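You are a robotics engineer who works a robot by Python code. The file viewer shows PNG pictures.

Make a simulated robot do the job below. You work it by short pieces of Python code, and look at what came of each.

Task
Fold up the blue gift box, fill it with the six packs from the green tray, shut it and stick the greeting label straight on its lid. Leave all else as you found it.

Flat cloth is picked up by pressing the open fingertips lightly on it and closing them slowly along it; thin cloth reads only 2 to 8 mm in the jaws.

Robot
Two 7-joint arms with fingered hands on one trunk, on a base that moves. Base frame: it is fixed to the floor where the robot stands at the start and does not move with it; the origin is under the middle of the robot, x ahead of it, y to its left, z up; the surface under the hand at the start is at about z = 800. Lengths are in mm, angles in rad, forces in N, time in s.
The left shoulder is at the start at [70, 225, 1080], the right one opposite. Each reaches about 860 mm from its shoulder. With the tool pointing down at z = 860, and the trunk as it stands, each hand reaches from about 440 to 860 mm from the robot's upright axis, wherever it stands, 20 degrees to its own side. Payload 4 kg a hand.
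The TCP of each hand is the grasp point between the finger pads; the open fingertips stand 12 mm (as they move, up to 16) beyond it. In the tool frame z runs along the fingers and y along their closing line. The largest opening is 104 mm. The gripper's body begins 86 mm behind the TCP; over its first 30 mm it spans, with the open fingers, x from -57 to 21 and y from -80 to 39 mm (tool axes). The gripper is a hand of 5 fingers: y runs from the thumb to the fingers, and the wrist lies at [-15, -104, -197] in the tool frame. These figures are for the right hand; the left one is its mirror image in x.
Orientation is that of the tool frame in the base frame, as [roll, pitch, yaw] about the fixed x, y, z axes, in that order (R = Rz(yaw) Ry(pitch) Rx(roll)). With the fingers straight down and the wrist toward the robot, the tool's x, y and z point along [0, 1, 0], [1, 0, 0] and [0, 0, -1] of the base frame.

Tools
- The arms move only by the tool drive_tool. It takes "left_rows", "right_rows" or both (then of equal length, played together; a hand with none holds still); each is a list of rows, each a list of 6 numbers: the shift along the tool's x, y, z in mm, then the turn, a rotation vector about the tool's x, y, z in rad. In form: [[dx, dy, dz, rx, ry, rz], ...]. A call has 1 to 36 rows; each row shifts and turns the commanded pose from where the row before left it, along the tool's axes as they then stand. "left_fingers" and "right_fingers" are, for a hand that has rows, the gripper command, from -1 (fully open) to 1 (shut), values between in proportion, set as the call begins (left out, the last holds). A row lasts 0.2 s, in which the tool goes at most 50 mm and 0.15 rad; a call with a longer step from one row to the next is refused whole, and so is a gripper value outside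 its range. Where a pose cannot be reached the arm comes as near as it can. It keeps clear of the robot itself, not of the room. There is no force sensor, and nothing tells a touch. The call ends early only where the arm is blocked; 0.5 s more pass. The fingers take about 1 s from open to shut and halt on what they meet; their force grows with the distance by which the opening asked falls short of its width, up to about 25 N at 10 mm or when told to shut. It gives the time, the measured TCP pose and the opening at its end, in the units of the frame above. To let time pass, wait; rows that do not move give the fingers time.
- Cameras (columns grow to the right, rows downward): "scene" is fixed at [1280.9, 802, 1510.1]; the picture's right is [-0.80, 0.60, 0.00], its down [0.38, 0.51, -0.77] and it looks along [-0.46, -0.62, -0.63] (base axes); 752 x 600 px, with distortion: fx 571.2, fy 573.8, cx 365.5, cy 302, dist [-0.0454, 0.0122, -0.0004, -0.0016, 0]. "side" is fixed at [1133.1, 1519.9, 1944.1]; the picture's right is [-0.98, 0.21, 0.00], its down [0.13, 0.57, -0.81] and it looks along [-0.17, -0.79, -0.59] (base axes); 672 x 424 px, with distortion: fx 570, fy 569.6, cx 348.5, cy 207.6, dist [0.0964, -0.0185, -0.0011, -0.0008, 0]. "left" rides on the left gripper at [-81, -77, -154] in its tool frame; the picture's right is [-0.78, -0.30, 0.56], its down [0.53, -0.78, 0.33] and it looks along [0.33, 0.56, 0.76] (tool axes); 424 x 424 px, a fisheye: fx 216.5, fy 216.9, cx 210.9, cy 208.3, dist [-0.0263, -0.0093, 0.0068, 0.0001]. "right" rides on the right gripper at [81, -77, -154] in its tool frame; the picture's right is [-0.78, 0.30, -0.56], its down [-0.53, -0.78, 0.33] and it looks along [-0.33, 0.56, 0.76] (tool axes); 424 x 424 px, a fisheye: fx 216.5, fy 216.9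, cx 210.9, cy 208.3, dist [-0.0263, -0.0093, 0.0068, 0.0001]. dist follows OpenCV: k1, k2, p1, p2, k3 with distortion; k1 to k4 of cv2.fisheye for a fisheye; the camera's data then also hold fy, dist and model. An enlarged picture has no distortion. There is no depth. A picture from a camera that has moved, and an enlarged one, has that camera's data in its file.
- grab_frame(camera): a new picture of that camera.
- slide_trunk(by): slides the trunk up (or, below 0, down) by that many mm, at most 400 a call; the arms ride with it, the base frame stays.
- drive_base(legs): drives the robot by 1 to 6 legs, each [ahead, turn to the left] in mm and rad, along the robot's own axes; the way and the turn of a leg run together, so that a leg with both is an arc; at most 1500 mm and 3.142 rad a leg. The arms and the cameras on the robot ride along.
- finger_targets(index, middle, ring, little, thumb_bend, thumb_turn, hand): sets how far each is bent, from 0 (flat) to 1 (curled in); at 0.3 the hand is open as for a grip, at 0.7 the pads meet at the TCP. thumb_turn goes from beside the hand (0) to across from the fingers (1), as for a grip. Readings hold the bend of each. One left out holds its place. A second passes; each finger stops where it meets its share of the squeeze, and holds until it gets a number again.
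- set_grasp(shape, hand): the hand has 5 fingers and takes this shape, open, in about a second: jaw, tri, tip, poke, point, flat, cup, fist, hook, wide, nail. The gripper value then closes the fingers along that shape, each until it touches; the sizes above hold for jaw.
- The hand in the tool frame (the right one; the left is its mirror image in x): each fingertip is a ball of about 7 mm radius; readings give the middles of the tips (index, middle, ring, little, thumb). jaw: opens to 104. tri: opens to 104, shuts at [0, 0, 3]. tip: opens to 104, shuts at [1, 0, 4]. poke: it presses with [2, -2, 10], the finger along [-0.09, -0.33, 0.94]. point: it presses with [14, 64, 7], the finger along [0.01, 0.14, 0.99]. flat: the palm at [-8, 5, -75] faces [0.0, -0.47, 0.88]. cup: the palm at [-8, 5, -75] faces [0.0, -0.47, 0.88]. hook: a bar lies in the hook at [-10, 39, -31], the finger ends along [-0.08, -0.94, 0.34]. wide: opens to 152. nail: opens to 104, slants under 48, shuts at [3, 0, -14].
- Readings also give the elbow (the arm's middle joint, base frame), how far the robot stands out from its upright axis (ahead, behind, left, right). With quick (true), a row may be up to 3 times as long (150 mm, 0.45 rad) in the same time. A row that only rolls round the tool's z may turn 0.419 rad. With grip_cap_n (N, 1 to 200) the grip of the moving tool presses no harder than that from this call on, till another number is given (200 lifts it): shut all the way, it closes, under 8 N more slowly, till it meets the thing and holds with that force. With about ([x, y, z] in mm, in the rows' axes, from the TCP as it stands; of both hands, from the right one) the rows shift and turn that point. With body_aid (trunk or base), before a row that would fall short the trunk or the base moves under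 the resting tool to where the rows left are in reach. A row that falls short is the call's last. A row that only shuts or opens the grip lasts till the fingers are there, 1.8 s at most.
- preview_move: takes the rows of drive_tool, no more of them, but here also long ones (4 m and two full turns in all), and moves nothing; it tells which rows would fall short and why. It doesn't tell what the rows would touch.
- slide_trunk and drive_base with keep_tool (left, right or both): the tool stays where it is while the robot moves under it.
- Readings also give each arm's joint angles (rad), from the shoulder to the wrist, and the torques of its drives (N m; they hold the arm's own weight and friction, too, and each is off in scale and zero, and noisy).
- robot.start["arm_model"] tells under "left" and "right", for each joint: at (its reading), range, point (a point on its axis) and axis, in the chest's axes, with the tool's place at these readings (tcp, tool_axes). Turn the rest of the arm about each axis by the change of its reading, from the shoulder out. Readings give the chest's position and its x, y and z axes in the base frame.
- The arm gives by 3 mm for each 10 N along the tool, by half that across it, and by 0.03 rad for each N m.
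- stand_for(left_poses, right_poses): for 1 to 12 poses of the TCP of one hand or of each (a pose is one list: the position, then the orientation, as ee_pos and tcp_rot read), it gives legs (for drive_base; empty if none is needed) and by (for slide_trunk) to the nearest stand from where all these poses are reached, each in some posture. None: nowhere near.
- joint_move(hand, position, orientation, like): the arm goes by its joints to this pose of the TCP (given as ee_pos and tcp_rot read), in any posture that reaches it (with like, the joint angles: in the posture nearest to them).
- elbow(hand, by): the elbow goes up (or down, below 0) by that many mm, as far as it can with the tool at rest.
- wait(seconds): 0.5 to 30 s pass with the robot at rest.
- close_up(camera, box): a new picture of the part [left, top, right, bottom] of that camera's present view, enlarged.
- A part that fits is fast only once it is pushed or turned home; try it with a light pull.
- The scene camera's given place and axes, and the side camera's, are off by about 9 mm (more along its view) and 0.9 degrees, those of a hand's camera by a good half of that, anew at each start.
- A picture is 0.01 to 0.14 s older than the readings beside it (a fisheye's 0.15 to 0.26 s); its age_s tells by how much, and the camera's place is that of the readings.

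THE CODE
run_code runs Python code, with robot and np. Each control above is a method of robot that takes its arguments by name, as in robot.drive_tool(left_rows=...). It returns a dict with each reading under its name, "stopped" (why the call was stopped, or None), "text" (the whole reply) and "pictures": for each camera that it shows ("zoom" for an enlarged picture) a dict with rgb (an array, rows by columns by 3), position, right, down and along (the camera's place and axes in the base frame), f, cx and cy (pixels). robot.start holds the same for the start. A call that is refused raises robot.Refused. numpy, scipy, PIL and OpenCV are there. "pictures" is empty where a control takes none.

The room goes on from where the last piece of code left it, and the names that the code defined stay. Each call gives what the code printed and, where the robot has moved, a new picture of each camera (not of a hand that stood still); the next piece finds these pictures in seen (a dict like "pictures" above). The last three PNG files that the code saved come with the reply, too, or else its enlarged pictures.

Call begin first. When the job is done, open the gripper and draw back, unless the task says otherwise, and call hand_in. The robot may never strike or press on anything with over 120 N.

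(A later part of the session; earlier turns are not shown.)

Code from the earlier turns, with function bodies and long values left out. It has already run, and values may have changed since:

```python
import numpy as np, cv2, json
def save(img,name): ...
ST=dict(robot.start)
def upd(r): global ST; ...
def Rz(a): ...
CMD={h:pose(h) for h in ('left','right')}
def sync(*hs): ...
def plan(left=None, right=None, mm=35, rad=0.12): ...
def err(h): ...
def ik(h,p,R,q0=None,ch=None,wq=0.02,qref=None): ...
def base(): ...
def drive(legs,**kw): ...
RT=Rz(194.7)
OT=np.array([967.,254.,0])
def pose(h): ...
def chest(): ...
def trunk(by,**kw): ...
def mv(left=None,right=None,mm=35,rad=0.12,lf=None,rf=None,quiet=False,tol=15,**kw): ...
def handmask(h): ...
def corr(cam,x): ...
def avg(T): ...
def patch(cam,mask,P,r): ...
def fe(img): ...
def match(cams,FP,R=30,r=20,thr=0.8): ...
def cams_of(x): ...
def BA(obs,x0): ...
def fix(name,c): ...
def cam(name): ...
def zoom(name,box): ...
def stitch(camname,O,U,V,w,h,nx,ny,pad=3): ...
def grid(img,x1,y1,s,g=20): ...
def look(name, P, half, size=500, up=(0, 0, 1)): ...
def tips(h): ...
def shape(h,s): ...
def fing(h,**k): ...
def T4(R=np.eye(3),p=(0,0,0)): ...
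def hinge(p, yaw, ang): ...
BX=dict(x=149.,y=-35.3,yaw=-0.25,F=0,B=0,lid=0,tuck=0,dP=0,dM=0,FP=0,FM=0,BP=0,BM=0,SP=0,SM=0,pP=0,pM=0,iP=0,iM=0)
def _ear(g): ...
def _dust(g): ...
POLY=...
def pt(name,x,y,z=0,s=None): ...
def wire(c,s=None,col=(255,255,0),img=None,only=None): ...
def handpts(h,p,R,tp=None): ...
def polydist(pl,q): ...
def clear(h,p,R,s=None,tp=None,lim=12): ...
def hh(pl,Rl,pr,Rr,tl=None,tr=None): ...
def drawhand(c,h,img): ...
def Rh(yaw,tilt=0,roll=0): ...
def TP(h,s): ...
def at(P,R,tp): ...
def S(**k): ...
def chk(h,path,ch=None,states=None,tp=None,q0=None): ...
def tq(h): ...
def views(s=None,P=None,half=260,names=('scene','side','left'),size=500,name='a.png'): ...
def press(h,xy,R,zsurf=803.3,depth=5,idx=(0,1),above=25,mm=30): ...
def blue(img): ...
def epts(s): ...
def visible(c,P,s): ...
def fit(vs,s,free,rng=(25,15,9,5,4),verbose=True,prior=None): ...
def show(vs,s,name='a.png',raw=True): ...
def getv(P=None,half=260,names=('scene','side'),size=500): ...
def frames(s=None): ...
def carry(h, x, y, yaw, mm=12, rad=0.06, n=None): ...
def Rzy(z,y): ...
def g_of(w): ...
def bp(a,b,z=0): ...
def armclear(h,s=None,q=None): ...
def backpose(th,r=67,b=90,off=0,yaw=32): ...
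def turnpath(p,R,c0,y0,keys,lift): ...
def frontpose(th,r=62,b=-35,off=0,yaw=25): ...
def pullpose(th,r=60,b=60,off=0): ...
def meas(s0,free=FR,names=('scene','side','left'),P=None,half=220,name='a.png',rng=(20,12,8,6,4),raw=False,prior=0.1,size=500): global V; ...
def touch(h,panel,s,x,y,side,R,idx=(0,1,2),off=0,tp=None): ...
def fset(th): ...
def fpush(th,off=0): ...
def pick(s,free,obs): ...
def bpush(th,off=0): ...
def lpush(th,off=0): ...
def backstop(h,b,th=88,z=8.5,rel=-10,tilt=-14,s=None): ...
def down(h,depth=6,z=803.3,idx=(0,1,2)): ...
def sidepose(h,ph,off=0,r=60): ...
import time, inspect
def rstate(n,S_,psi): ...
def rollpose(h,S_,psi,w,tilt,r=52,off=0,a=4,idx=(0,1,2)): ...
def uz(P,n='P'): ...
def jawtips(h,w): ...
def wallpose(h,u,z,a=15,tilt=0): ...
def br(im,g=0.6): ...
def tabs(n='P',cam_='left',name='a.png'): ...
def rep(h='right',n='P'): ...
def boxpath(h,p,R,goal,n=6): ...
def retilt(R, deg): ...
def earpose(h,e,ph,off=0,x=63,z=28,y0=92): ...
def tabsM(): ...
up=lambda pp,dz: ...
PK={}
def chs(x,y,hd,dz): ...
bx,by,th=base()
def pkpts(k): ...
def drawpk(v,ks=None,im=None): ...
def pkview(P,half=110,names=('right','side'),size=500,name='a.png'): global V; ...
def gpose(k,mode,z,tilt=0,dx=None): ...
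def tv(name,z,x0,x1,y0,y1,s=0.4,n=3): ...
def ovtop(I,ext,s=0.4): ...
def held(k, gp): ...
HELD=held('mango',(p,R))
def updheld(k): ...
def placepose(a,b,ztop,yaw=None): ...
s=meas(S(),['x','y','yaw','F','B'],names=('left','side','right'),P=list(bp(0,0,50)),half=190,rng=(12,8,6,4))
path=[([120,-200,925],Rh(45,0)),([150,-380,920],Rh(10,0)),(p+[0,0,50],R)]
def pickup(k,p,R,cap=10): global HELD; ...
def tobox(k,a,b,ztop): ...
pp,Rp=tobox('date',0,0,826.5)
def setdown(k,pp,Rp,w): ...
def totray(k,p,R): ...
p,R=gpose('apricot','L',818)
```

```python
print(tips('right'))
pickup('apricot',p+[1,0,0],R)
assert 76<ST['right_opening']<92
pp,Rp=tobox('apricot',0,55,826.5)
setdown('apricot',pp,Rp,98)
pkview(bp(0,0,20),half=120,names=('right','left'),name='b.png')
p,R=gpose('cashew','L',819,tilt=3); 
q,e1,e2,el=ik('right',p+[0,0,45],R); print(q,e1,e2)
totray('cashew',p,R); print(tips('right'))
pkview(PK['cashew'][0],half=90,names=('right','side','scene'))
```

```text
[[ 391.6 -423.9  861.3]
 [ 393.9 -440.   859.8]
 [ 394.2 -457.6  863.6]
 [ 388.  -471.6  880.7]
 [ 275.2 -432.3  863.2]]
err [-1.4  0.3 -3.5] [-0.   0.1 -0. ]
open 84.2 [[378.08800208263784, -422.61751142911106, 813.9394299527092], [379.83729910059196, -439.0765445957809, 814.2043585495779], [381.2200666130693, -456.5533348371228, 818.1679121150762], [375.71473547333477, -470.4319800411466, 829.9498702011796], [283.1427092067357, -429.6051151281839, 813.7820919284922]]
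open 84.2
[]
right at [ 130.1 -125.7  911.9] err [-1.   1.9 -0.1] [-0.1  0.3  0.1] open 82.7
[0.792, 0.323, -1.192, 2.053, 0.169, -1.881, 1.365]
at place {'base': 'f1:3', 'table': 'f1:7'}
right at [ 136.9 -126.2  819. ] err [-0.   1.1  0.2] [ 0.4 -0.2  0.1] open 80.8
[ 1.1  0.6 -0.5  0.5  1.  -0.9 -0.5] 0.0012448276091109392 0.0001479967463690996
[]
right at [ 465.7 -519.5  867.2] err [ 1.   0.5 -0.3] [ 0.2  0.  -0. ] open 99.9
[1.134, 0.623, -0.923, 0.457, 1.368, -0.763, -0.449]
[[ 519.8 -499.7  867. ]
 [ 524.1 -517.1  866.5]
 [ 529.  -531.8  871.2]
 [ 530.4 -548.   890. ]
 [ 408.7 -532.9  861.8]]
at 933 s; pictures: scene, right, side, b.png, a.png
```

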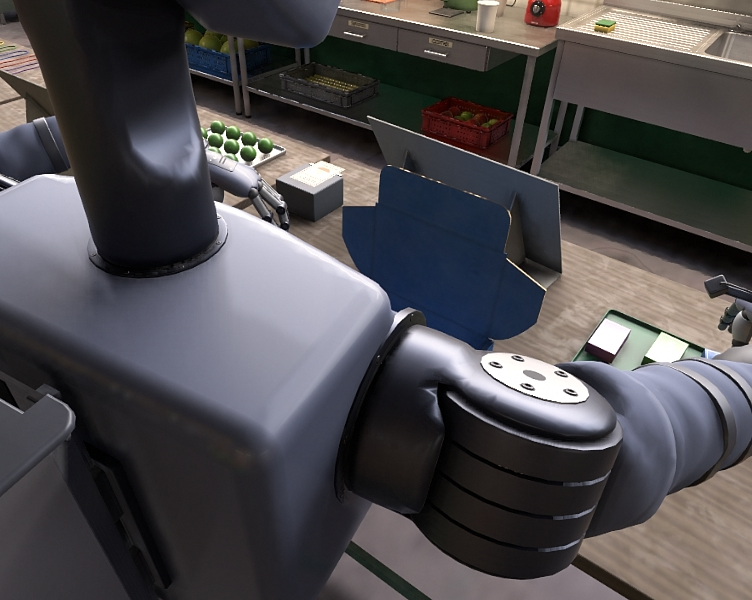

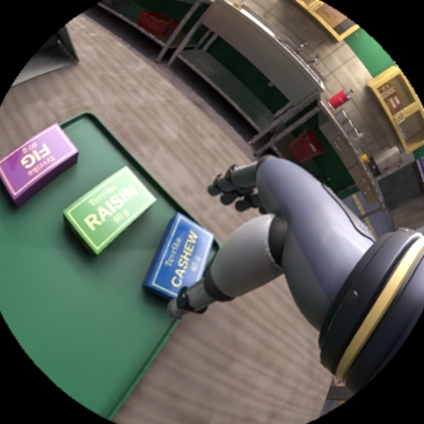

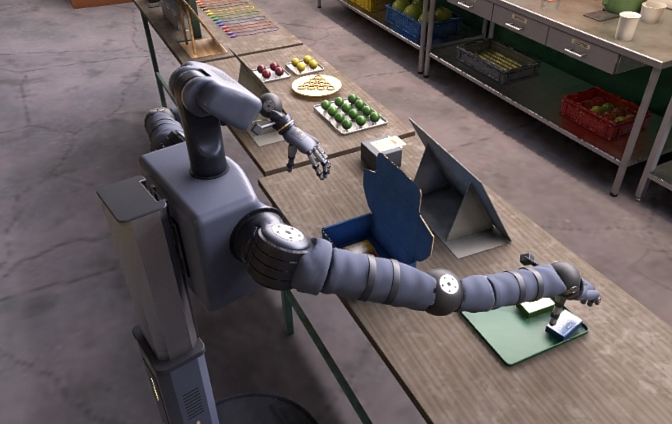

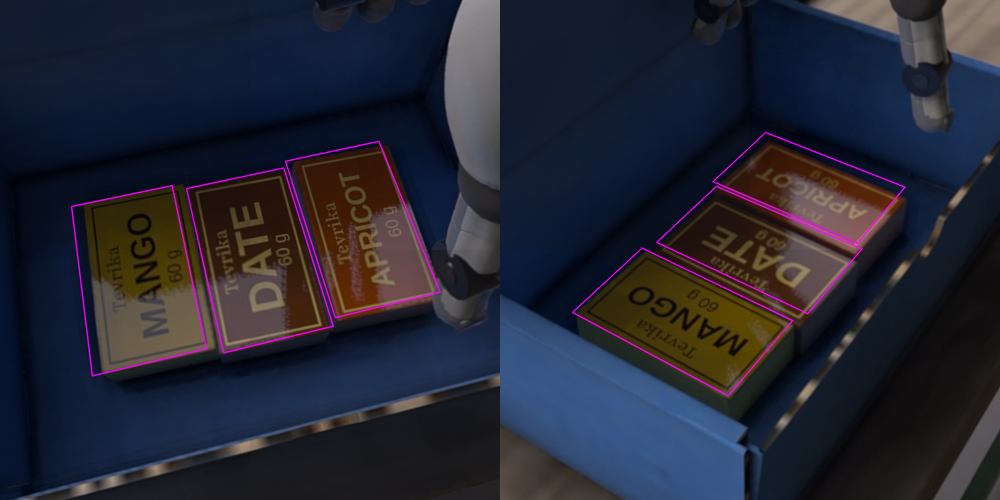

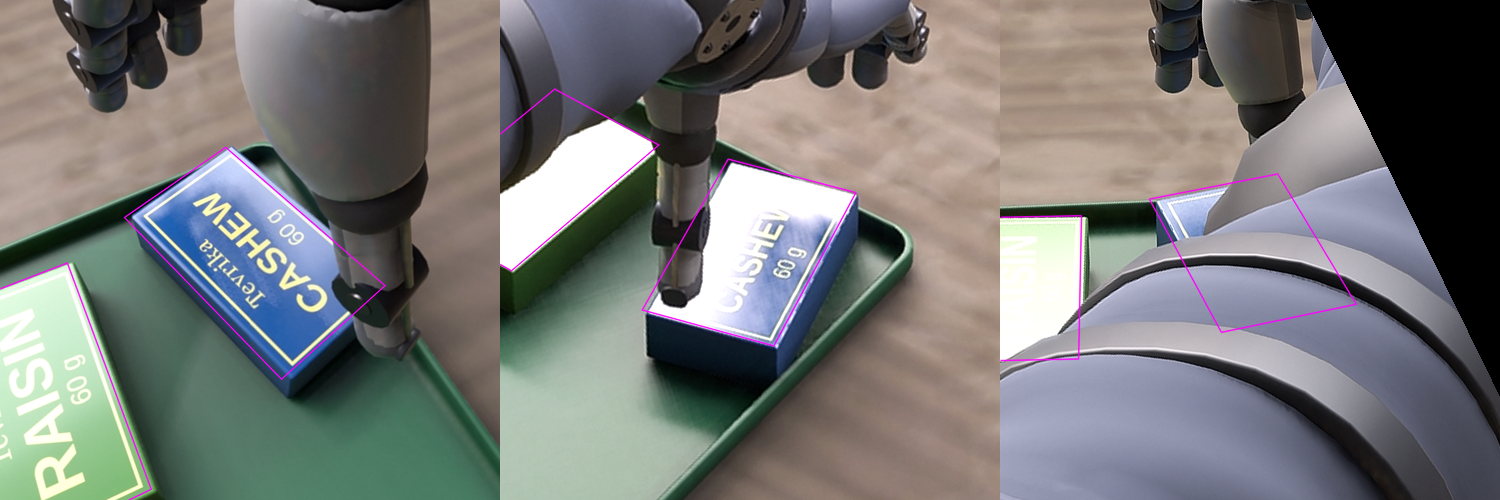

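```python
PK['cashew']=(PK['cashew'][0]+[0,-1.5,0],PK['cashew'][1])
p,R=gpose('cashew','L',819,tilt=3)
mv(right=[(p+[0,0,8],R)],mm=12,quiet=True); e=err('right')[0]; print(e)
pickup('cashew',p-e*0.8,R); updheld('cashew')
pkview(PK['cashew'][0],half=90,names=('right','side'))
```

```text
[-0.5 -1.7 -0.5]
MSG ['right hand out of reach, approached as far as the arm can: row 3 (row 3: the arm is stretched; short by 6.0 mm and 0.0 rad)']
right at [ 463.1 -519.7  825.2] err [-2.   0.4  2.3] [ 0.2  0.  -0. ]
Traceback (most recent call last):
  File "code140", line 4, in <module>
    pickup('cashew',p-e*0.8,R); updheld('cashew')
    ~~~~~~^^^^^^^^^^^^^^^^^^^^
  File "code137", line 3, in pickup
    mv(right=[(p+[0,0,18],R)],mm=20,quiet=True); mv(right=[(p,R)],mm=7,quiet=True); print('err',*err('right'))
                                                 ~~^^^^^^^^^^^^^^^^^^^^^^^^^^^^^^^
  File "code21", line 18, in mv
    sync(*paths); raise RuntimeError('stopped')
                  ^^^^^^^^^^^^^^^^^^^^^^^^^^^^^
RuntimeError: stopped
at 937 s; pictures: scene, right, side
```

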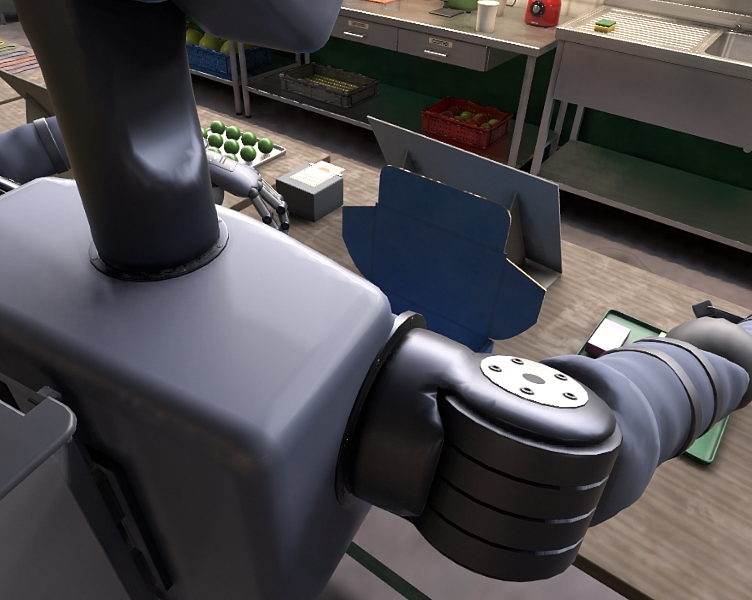

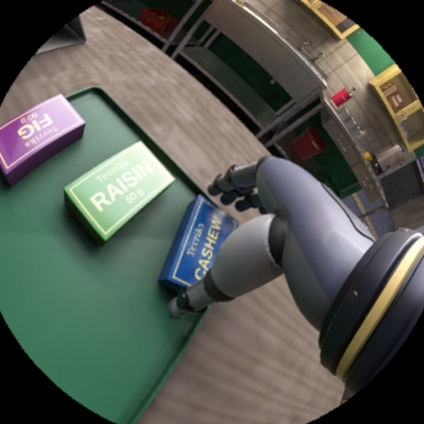

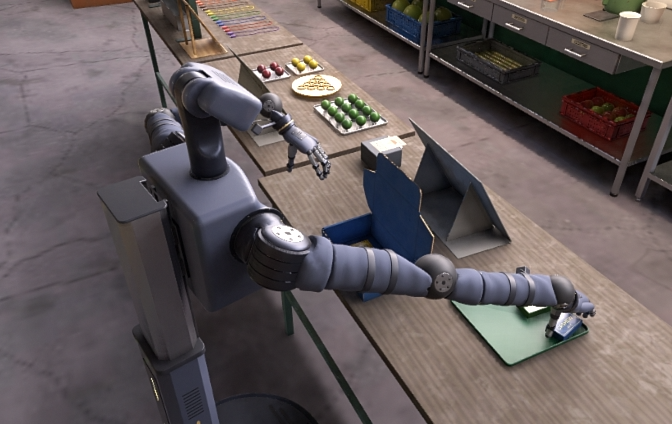

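```python
mv(right=[(p+[0,0,75],R)],mm=15,quiet=True)
trunk(-45); sync()
mv(right=[(p+[0,0,10],R)],mm=12,quiet=True); e=err('right')[0]; print(e,ST['right_joint angles'])
pickup('cashew',p-e*0.8,R); updheld('cashew')
pkview(PK['cashew'][0],half=90,names=('right','side'))
```

```text
[0.7 2.2 0.3] [1.021, 0.548, -0.325, 0.552, 0.855, -0.923, -0.468]
err [ 0.5  0.1 -1.5] [ 0.1 -0.1 -0.1]
open 79.3 [[507.30761420458094, -507.7657806543538, 818.9457837788473], [511.02532962520564, -522.6080494678085, 819.7555050397766], [514.9348938258119, -539.3581455936452, 823.4554493010553], [510.3916835935198, -555.8718144747935, 833.619502669126], [414.856366091658, -534.9623382081979, 815.2887385804379]]
open 79.0
at 945 s; pictures: scene, right, left, side, a.png
```

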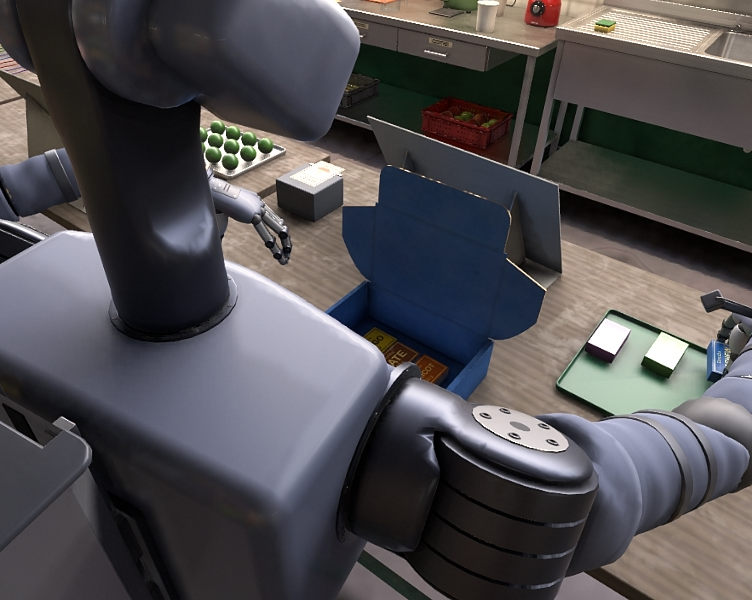

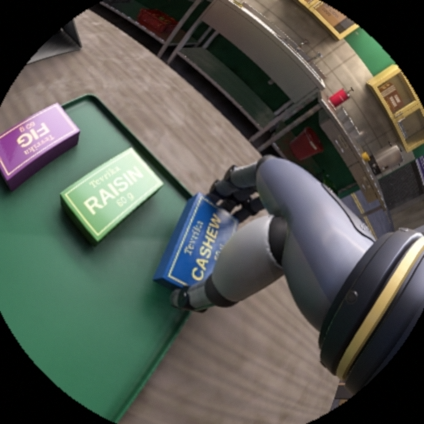

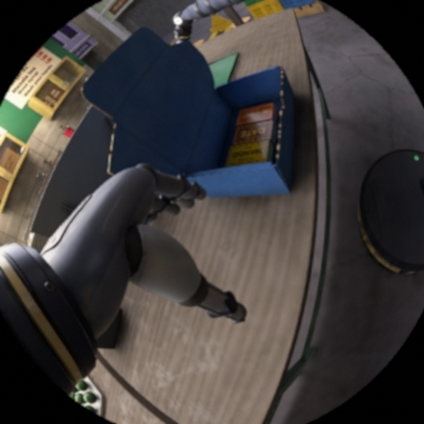

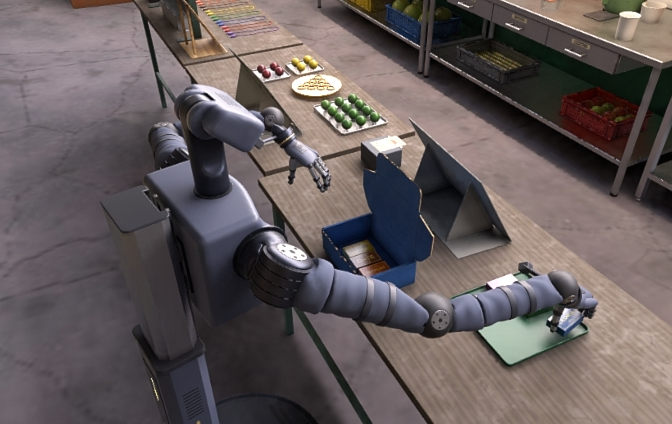

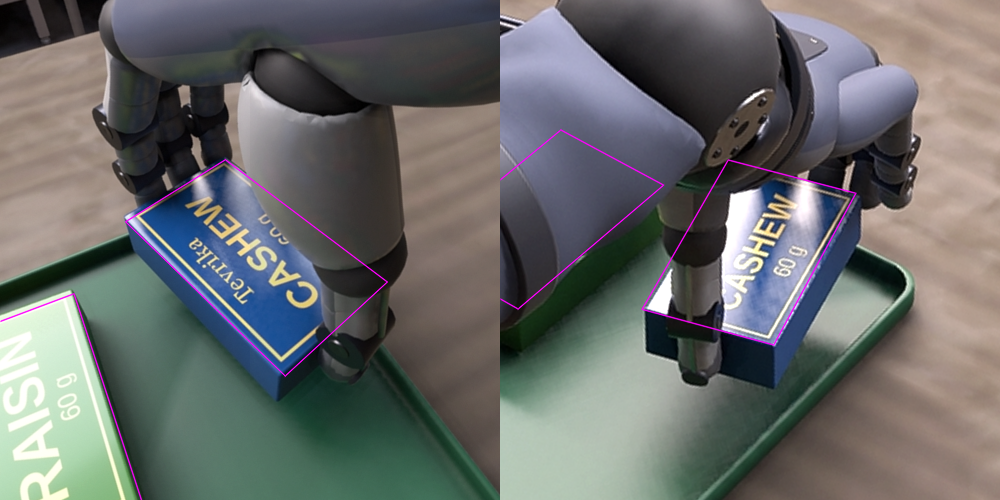

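```python
trunk(45); sync()
pp,Rp=tobox('cashew',0,-53.5,849.5)
assert ST['right_opening']>72
setdown('cashew',pp,Rp,98)
pkview(bp(0,-10,35),half=120,names=('right','left'),name='b.png')
p,R=gpose('raisin','L',818.5,tilt=2); 
q,e1,e2,el=ik('right',p,R); print(q,e1,e2)
totray('raisin',p,R); print(tips('right'))
pkview(PK['raisin'][0],half=90,names=('right','side'))
```

```text
[]
right at [130.9 -21.6 914.6] err [-1.7 -0.3  2.6] [-0.   0.   0.2] open 79.0
[0.593, -0.098, -1.021, 1.759, -0.262, -1.845, 1.082]
at place {}
right at [137.2 -21.8 847. ] err [-3.3 -0.1  2.3] [ 0.1 -0.2  0.3] open 79.6
[ 0.9  0.5 -0.7  0.8  0.6 -0.8  0.4] 0.00038032326273391943 2.9948096806828116e-05
[]
right at [ 450.4 -432.4  866.1] err [-2.7  0.3 -0.9] [ 0.5 -0.1  0.5] open 97.9
[0.953, 0.583, -0.745, 0.918, 0.651, -0.942, 0.426]
[[ 507.6 -429.2  865. ]
 [ 506.6 -447.2  865.1]
 [ 507.8 -463.9  867.7]
 [ 504.7 -478.6  886.9]
 [ 391.6 -429.6  862.2]]
at 962 s; pictures: scene, right, left, side, b.png, a.png
```

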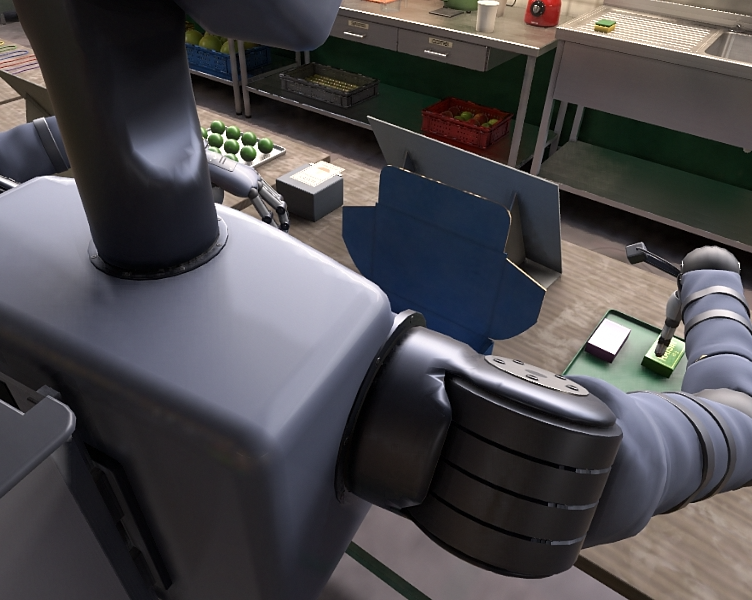

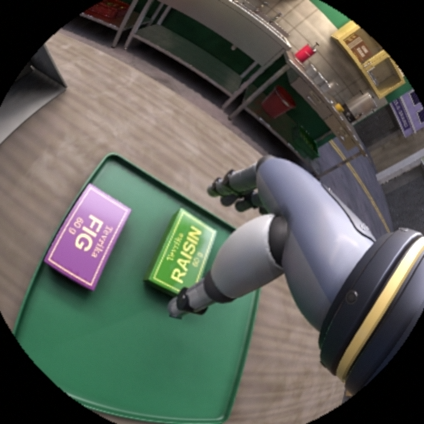

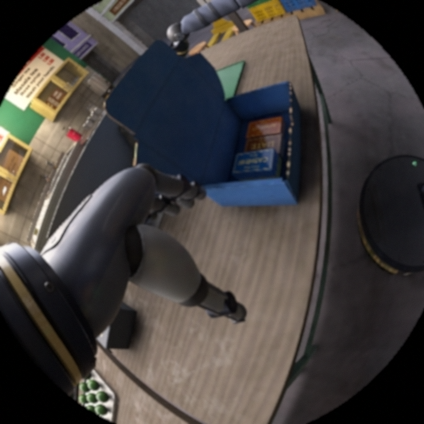

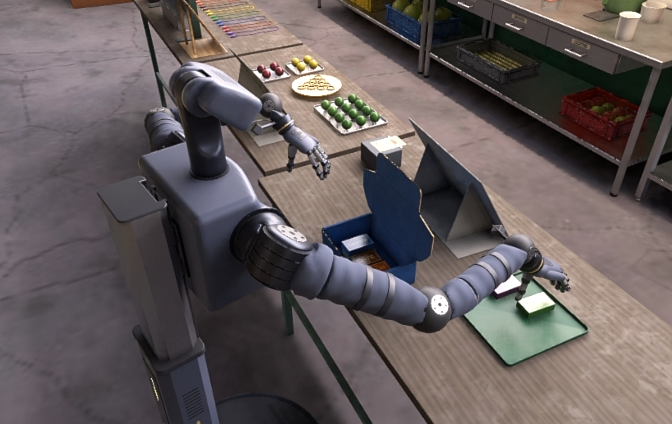

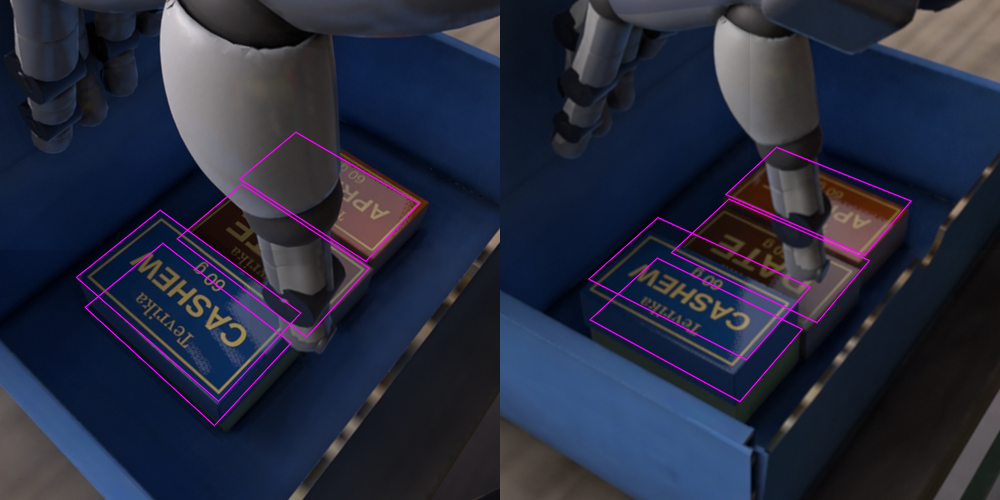

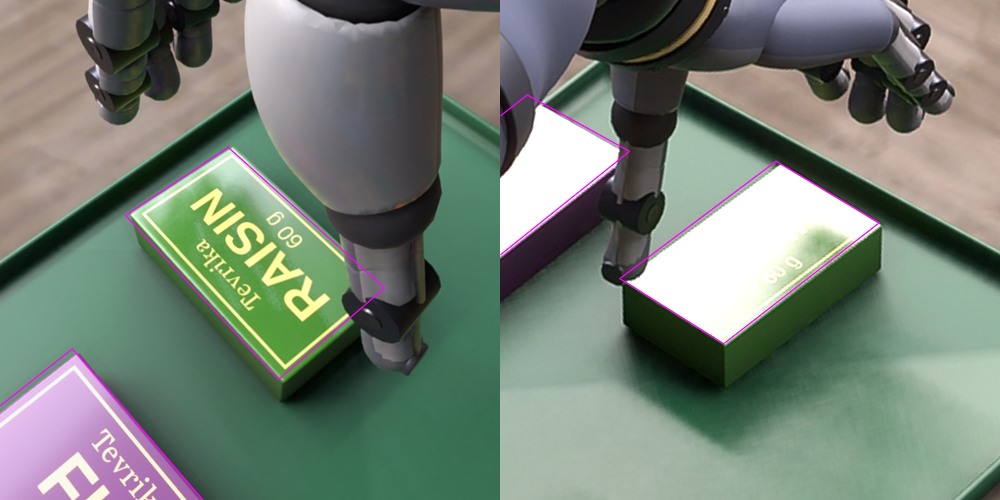

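```python
pickup('raisin',p+[1,-1,0],R)
assert 74<ST['right_opening']<92
pp,Rp=tobox('raisin',0,0.5,850.5)
assert ST['right_opening']>72
setdown('raisin',pp,Rp,98)
pkview(bp(0,0,35),half=120,names=('right','left'),name='b.png')
p,R=gpose('fig','L',818,tilt=0); 
q,e1,e2,el=ik('right',p,R); print(q,e1,e2)
totray('fig',p,R); print(tips('right'))
pkview(PK['fig'][0],half=90,names=('right','side'))
```

```text
err [-2.5  1.   0. ] [ 0.3 -0.2  0.4]
open 91.4 [[503.6411832643529, -428.87420511733785, 819.1475023420176], [498.42366862626847, -445.339781601327, 820.4133348946406], [496.6051914211725, -463.71207540872234, 824.4989145241776], [496.91924849752166, -478.48289774514603, 837.9039201436692], [404.00222295887716, -429.5917595770246, 816.3488053521274]]
open 90.4
[]
right at [124.3 -74.5 913. ] err [-4.6 -0.8  1. ] [0.1 0.  0.3] open 89.6
[0.661, 0.115, -1.1, 1.948, -0.073, -1.89, 1.204]
at place {}
right at [134.1 -74.1 848.1] err [-3.5 -1.1  1.1] [ 0.3 -0.3  0.2] open 89.6
[ 0.9  0.4 -0.7  1.   0.5 -1.   0.6] 0.0002175554714491401 2.576426208933297e-05
[]
right at [ 423.9 -337.8  867.2] err [-1.4  1.2  0.7] [0.2 0.  0.4] open 97.8
[0.93, 0.49, -0.782, 1.077, 0.539, -1.089, 0.581]
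[[ 479.2 -332.2  862.7]
 [ 481.1 -349.3  863.2]
 [ 482.8 -365.7  866.9]
 [ 477.9 -380.2  883.8]
 [ 366.3 -337.8  865.4]]
at 984 s; pictures: scene, right, side, b.png, a.png
```

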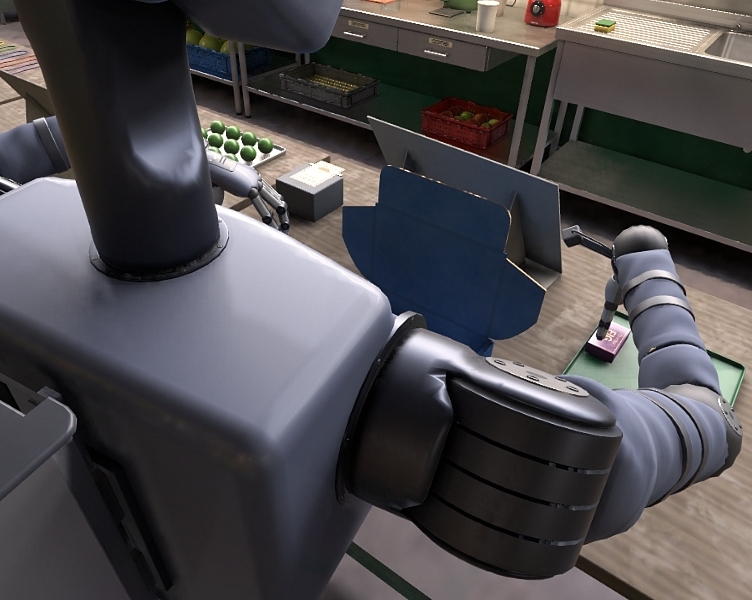

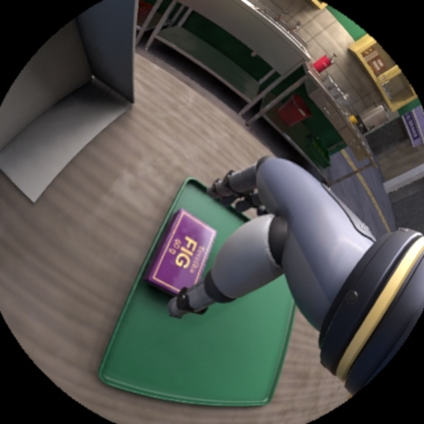

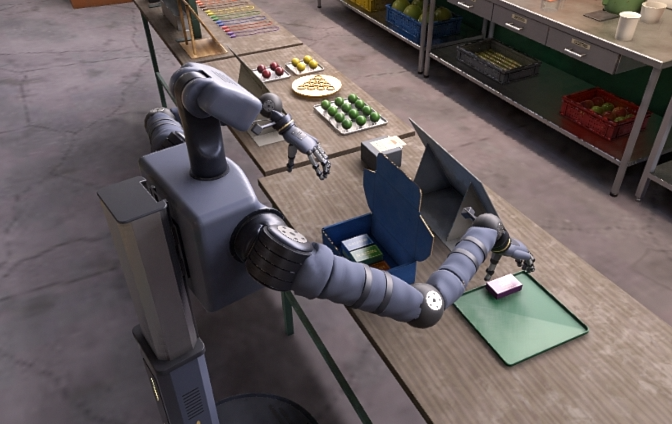

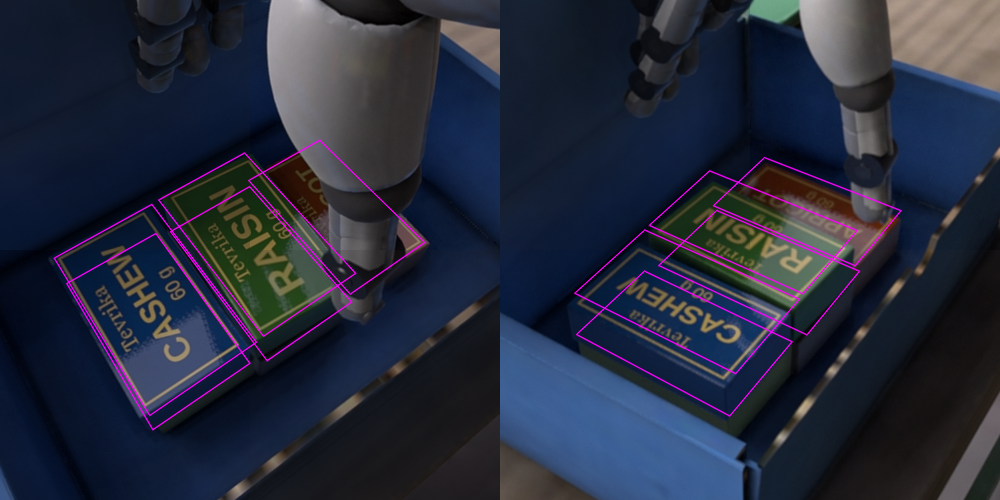

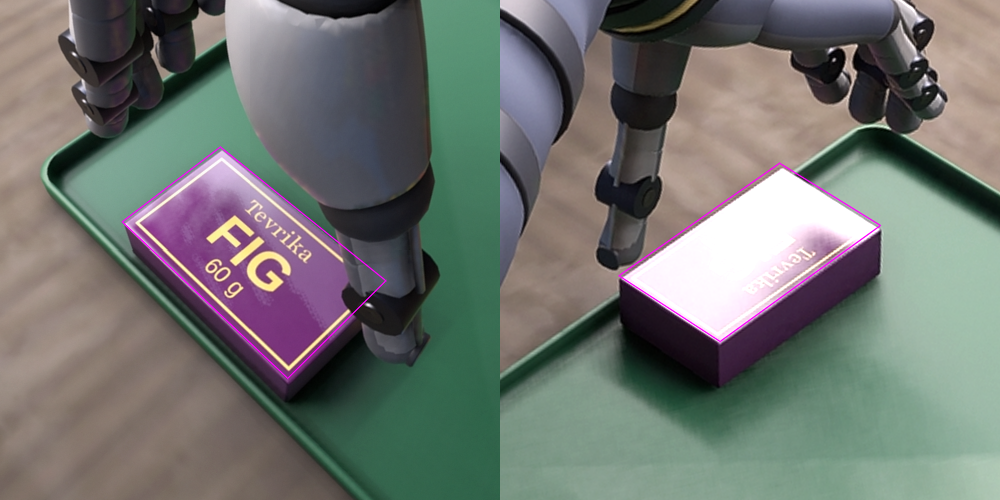

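```python
pickup('fig',p+[0.5,-2,0.5],R)
assert 74<ST['right_opening']<92
pp,Rp=tobox('fig',0,54.5,850.5)
assert ST['right_opening']>72
setdown('fig',pp,Rp,98)
mv(right=[([110,-190,935],Rh(25,8))],mm=25,quiet=True)
V={n:look(n,bp(0,0,40),150,600) for n in ('right','left')}
save(np.hstack([br(v['rgb'],0.7) for v in V.values()]),'a.png'); print(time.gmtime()[3:5])
```

```text
err [-0.9  0.2 -0.6] [0.2 0.  0.4]
open 87.8 [[475.2527278672789, -335.3247207223775, 816.6988111550688], [472.36990652293827, -352.8159664235693, 817.6129582532723], [470.8961751483033, -368.7269271734259, 821.1342426570003], [468.4354293200966, -383.0801878307087, 834.0640005229876], [376.7330371902548, -339.3608533866612, 817.8346729511428]]
open 87.8
[]
right at [ 127.6 -129.8  913.3] err [-1.6 -0.4  1.3] [ 0.5 -0.1  0.5] open 87.6
[0.621, 0.267, -1.028, 2.082, 0.014, -1.885, 1.171]
at place {}
right at [ 135.1 -129.3  847.4] err [-2.4  0.4  1.3] [ 0.4 -0.2  0.2] open 87.5
(5, 32)
at 1000 s; pictures: scene, right, side, a.png
```

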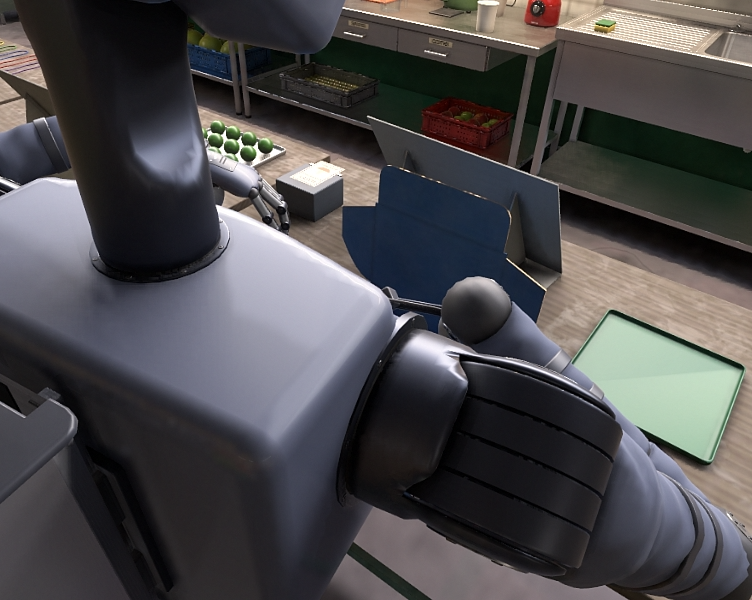

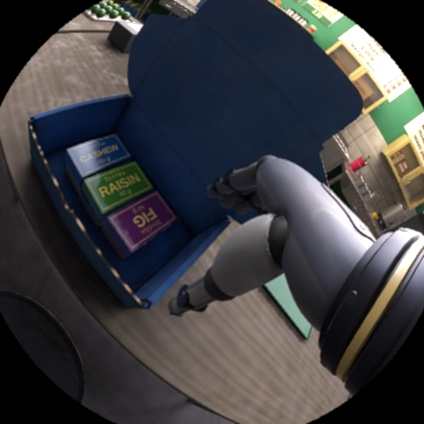

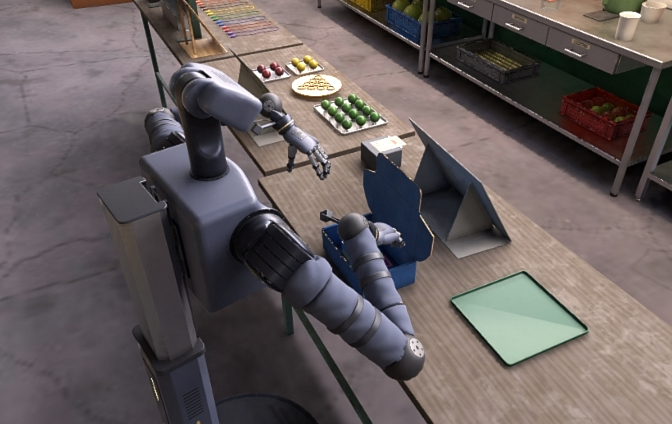

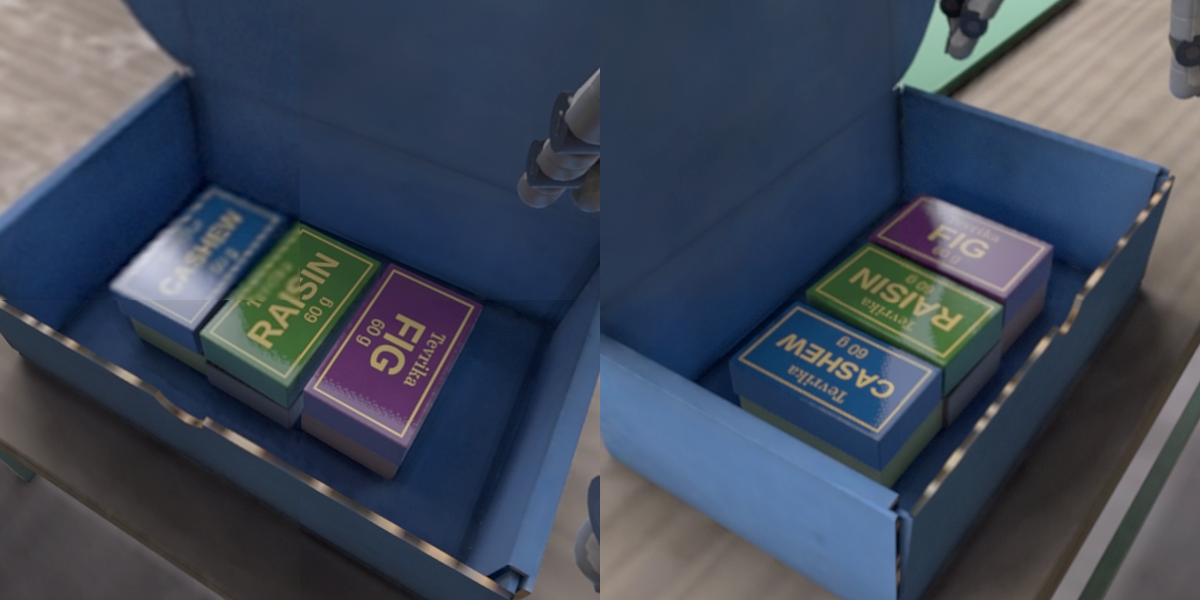

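```python
for k in ('dP','tuck','lid','F'): print(k,np.round(POLY[k],1).tolist())
mv(right=[([100,-300,960],Rh(20,10))],mm=30,quiet=True)
drive([[-150,0]])
bx,by,th=base(); drive([[0,np.pi/2-th],[-80-by,0],[0,-np.pi/2]])
bx,by,th=base()
if abs(th)>0.02: drive([[0,-th]])
s=meas(S(),['x','y','yaw','F','B','lid','dP','dM','tuck'],names=('scene','side','left','right'),P=list(bp(-30,0,140)),half=250,size=450)
```

```text
dP [[0.0, 2.5], [11.0, 4.0], [23.0, 9.5], [35.0, 19.0], [46.0, 32.0], [58.0, 49.0], [69.0, 69.0], [69.0, 128.0], [0.0, 152.5]]
tuck [[0.0, -114.0], [52.0, -114.0], [66.0, -108.0], [72.0, -94.0], [72.0, 94.0], [66.0, 108.0], [52.0, 114.0], [0.0, 114.0]]
lid [[0.0, -119.0], [159.0, -119.0], [159.0, 119.0], [0.0, 119.0]]
F [[0.0, -126.0], [77.5, -126.0], [77.5, 126.0], [0.0, 126.0]]
MSG ['right hand out of reach, approached as far as the arm can: row 3 (row 3: joint 4 at its end (1 is at the shoulder); short by 9.0 mm and 0.0 rad)']
right at [ 101.1 -264.7  950.9] err [ 1.1 35.3 -9.1] [-0.1  0.7  2.2]
Traceback (most recent call last):
  File "code145", line 2, in <module>
    mv(right=[([100,-300,960],Rh(20,10))],mm=30,quiet=True)
    ~~^^^^^^^^^^^^^^^^^^^^^^^^^^^^^^^^^^^^^^^^^^^^^^^^^^^^^
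  File "code21", line 18, in mv
    sync(*paths); raise RuntimeError('stopped')
                  ^^^^^^^^^^^^^^^^^^^^^^^^^^^^^
RuntimeError: stopped
at 1001 s; pictures: scene, right, side
```

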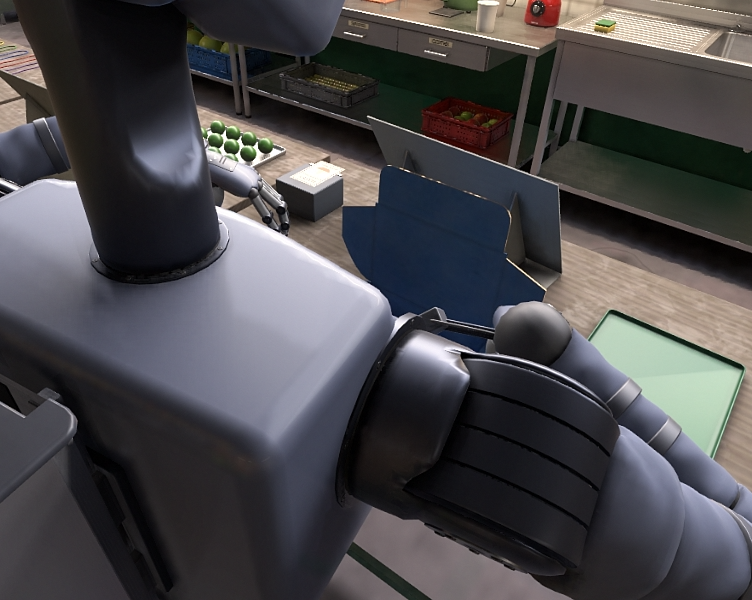

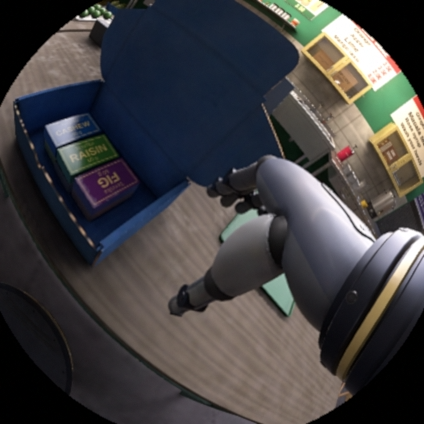

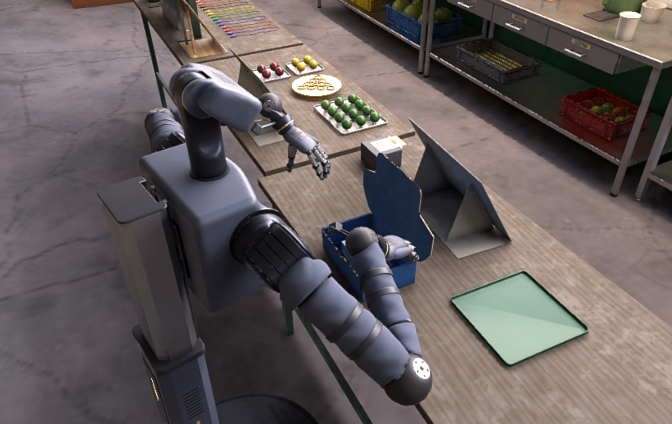

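```python
drive([[-150,0]])
def elb(h): return RT.T@(np.array(ST[h+'_elbow'])-OT)
print(elb('left'),elb('right'))
p,R=CMD['right']; mv(right=[(p+[25,0,25],R)],mm=20)
if elb('right')[2]<1020: upd(robot.elbow(hand='right',by=float(1040-elb('right')[2]))); sync()
print(elb('left'),elb('right'),ST['stands out'])
```

```text
base [-484. -206.] 9.9 odo [1382.9, 573.2, -2.71] out [523.0, 270.0, 615.0, 552.0]
[-434.1  350.5 1150.9] [-222.7 -646.8 1032.7]
right at [ -18.1 -289.5  976.5] err [2.7 0.9 0. ] [0.  0.2 0. ] open 95.7
[-434.1  350.5 1150.9] [-200.  -635.4 1041.4] [525.0, 270.0, 615.0, 548.0]
at 1004 s; pictures: scene, right, left, side
```

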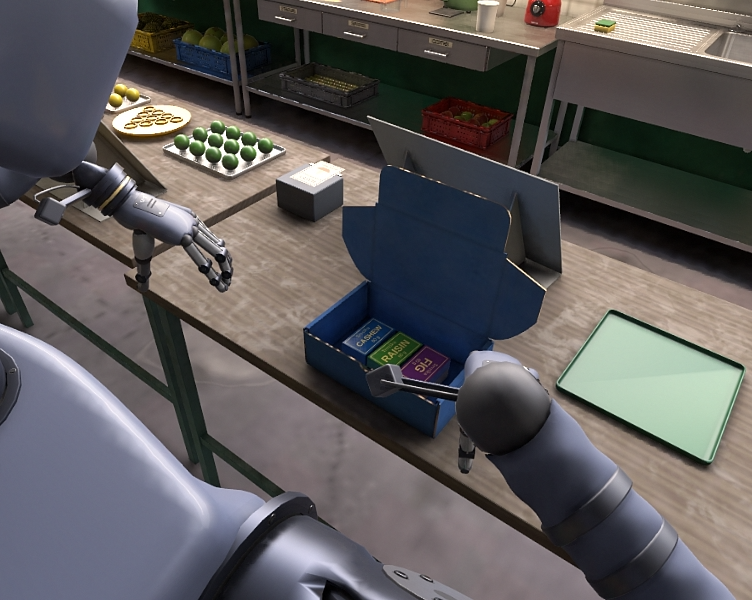

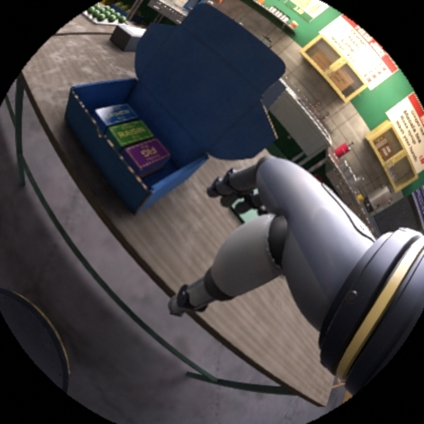

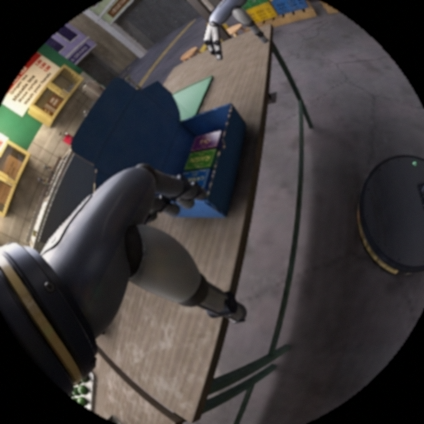

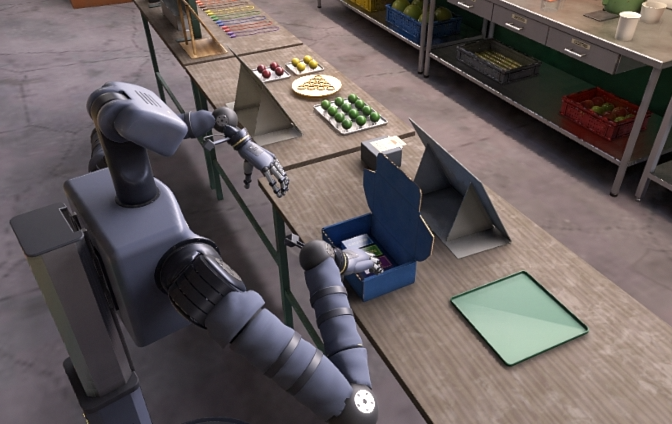

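```python
def flappose(h,ph,rho,r=50,y=103,off=0,s=None):
    n='dP' if h=='right' else 'dM'; g=1 if h=='right' else -1; s=dict(s or BX); s[n]=ph
    R=Rz(BX['yaw']+180-g*rho)@np.array([[0,1,0],[0,0,g],[g,0,0.]])
    return (pt(n,r,y*g,0,s)-R@[0,0,2.5+off],R)
def tuckpose(ph,tilt,r=50,b=0,off=0,lid=None,h='right'):
    s=S(tuck=ph); 
    if lid is not None: s['lid']=lid
    R=Rh(BX['yaw']+180,tilt); return (pt('tuck',r,-b,0,s)-R@[0,0,2.5+off],R)
print(flappose('right',0,0)[0],flappose('left',0,0)[0],flappose('right',90,60)[0],tuckpose(0,0)[0],tuckpose(100,0)[0])
c,C=chest(); th=base()[2]
for st in ((-485,-80,0,0),(-450,-80,0,60)):
    ch=chs(*st); print(st); q=None
    for ph,rho,off in ((0,12,60),(0,12,0),(30,30,0),(60,46,0),(92,64,0),(92,64,60)):
        p,R=flappose('right',ph,rho,off=off); q,e1,e2,el=ik('right',p,R,ch=ch,q0=q); tp=jawtips('right',3 if off==0 else 40)
        print(' ',ph,np.round(p),np.round(q,2).tolist(),round(e1),round(e2),np.round(el),clear('right',p,R,S(dP=ph),tp,lim=10),hh(*flappose('left',ph,rho,off=off),p,R,jawtips('left',3),tp)[0])
    q=None
    for ph,t,off in ((0,15,50),(0,15,0),(50,50,0),(100,85,0),(100,85,60)):
        p,R=tuckpose(ph,t,off=off,b=20); q,e1,e2,el=ik('right',p,R,ch=ch,q0=q)
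        print('  T',ph,np.round(p),np.round(q,2).tolist(),round(e1),round(e2),np.round(el),clear('right',p,R,S(tuck=ph,dP=55,dM=55),jawtips('right',3 if off==0 else 40),lim=10))
```

```text
[ 224.  -251.2  984.4] [222.   91.8 984.4] [ 171.5 -200.2  986.1] [ 226.6  -79.6 1092.8] [ 175.4  -79.9 1035.9]
(-485, -80, 0, 0)
  0 [ 211. -310.  984.] [0.56, 0.3, 0.12, 1.06, 1.69, -0.97, 0.11] 0 0 [-231. -404.  961.] {} 436
  0 [ 223. -251.  984.] [0.57, 0.22, 0.04, 1.1, 1.64, -0.86, 0.14] 0 0 [-226. -377.  956.] {'dP': 'f0:-3'} 323
  30 [ 198. -244.  985.] [0.32, 0.26, -0.12, 1.51, 1.26, -0.38, 0.64] 0 0 [-296. -388.  920.] {'dP': 'f0:-3'} 305
  60 [ 179. -226.  986.] [0.19, -0.21, 0.15, 1.7, 0.61, -0.41, 0.77] 0 0 [-335. -240.  903.] {'dP': 'f0:-3'} 266
  92 [ 171. -198.  986.] [0.12, -0.35, -0.02, 1.7, -0.94, -0.3, 2.13] 0 0 [-357. -191.  913.] {'dP': 'th:-4'} 130
  92 [ 118. -225.  986.] [-0.04, -0.35, -0.0, 1.9, -0.63, -0.28, 1.83] 0 0 [-408. -191.  907.] {} 183
  T 0 [ 213. -100. 1141.] [1.31, 0.13, -0.87, 1.38, 0.39, -1.55, 0.8] 0 0 [ -94. -333. 1145.] {}
  T 0 [ 226. -100. 1093.] [1.22, 0.13, -0.88, 1.34, 0.33, -1.46, 0.8] 0 0 [-101. -331. 1117.] {'tuck': 'th:-3'}
  T 50 [ 186. -100. 1075.] [0.71, 0.15, -0.8, 1.77, -0.51, -1.12, 0.94] 0 0 [-190. -341.  978.] {'tuck': 'th:-3'}
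  T 100 [ 173. -100. 1034.] [0.87, 0.31, -1.45, 1.45, -1.3, -1.32, 1.95] 0 0 [-169. -387. 1012.] {'tuck': 'th:-3'}
  T 100 [ 113. -100. 1039.] [0.75, 0.37, -1.4, 1.67, -1.37, -1.35, 1.8] 0 0 [-199. -406.  989.] {}
(-450, -80, 0, 60)
  0 [ 211. -310.  984.] [0.44, 0.26, 0.18, 1.06, 1.74, -1.0, -0.03] 0 0 [-227. -393.  998.] {} 436
  0 [ 223. -251.  984.] [0.44, 0.18, 0.11, 1.1, 1.69, -0.9, -0.01] 0 0 [-223. -366.  993.] {'dP': 'f0:-3'} 323
  30 [ 198. -244.  985.] [0.18, 0.15, 0.01, 1.48, 1.51, -0.44, 0.23] 0 0 [-301. -354.  960.] {'dP': 'f0:-3'} 305
  60 [ 179. -226.  986.] [0.05, -0.1, 0.05, 1.66, 0.87, -0.23, 0.61] 0 0 [-345. -272.  950.] {'dP': 'f0:-3'} 266
  92 [ 171. -198.  986.] [-0.0, -0.26, -0.1, 1.65, 1.68, 0.28, -0.38] 0 0 [-361. -219.  959.] {'dP': 'th:-4'} 130
  92 [ 118. -225.  986.] [-0.15, -0.07, -0.21, 1.84, 1.8, 0.4, -0.35] 0 0 [-409. -279.  949.] {} 183
  T 0 [ 213. -100. 1141.] [1.14, 0.18, -0.88, 1.57, 0.29, -1.58, 0.86] 0 0 [ -77. -348. 1152.] {}
  T 0 [ 226. -100. 1093.] [1.05, 0.17, -0.89, 1.51, 0.22, -1.47, 0.85] 0 0 [ -89. -345. 1125.] {'tuck': 'th:-3'}
  T 50 [ 186. -100. 1075.] [0.54, 0.18, -0.84, 1.82, -0.67, -1.07, 1.02] 0 0 [-200. -349. 1004.] {'tuck': 'th:-3'}
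  T 100 [ 173. -100. 1034.] [0.81, 0.3, -1.57, 1.4, -1.35, -1.45, 2.03] 0 0 [-147. -383. 1056.] {'tuck': 'th:-3'}
  T 100 [ 113. -100. 1039.] [0.7, 0.36, -1.54, 1.61, -1.43, -1.49, 1.9] 0 0 [-176. -403. 1037.] {}
at 1004 s; pictures: none, as the robot has not moved
```

```python
bx,by,th=base(); drive([[0,np.pi/2-th],[-80-by,0],[0,-np.pi/2]])
bx,by,th=base()
if abs(th)>0.02: drive([[0,-th]])
s=meas(S(),['x','y','yaw','F','B','lid','dP','dM','tuck'],names=('scene','side','left','right'),P=list(bp(-30,0,140)),half=250,size=450)
BX.update(s); print(pose('left')[0],pose('right')[0])
```

```text
base [-483.  -79.] -0.2 odo [1409.5, 450.5, -2.891] out [525.0, 270.0, 615.0, 548.0]
{'x': 136.0, 'y': -81.3, 'yaw': -179.4, 'F': 84.2, 'B': 88.9, 'lid': -1.0, 'dP': 0.9, 'dM': -1.7, 'tuck': 0.1} n 1675 med 0.47
[ -27.4  201.9 1000.5] [ -39.7 -240.2  976.9]
at 1013 s; pictures: scene, right, left, side, a.png
```

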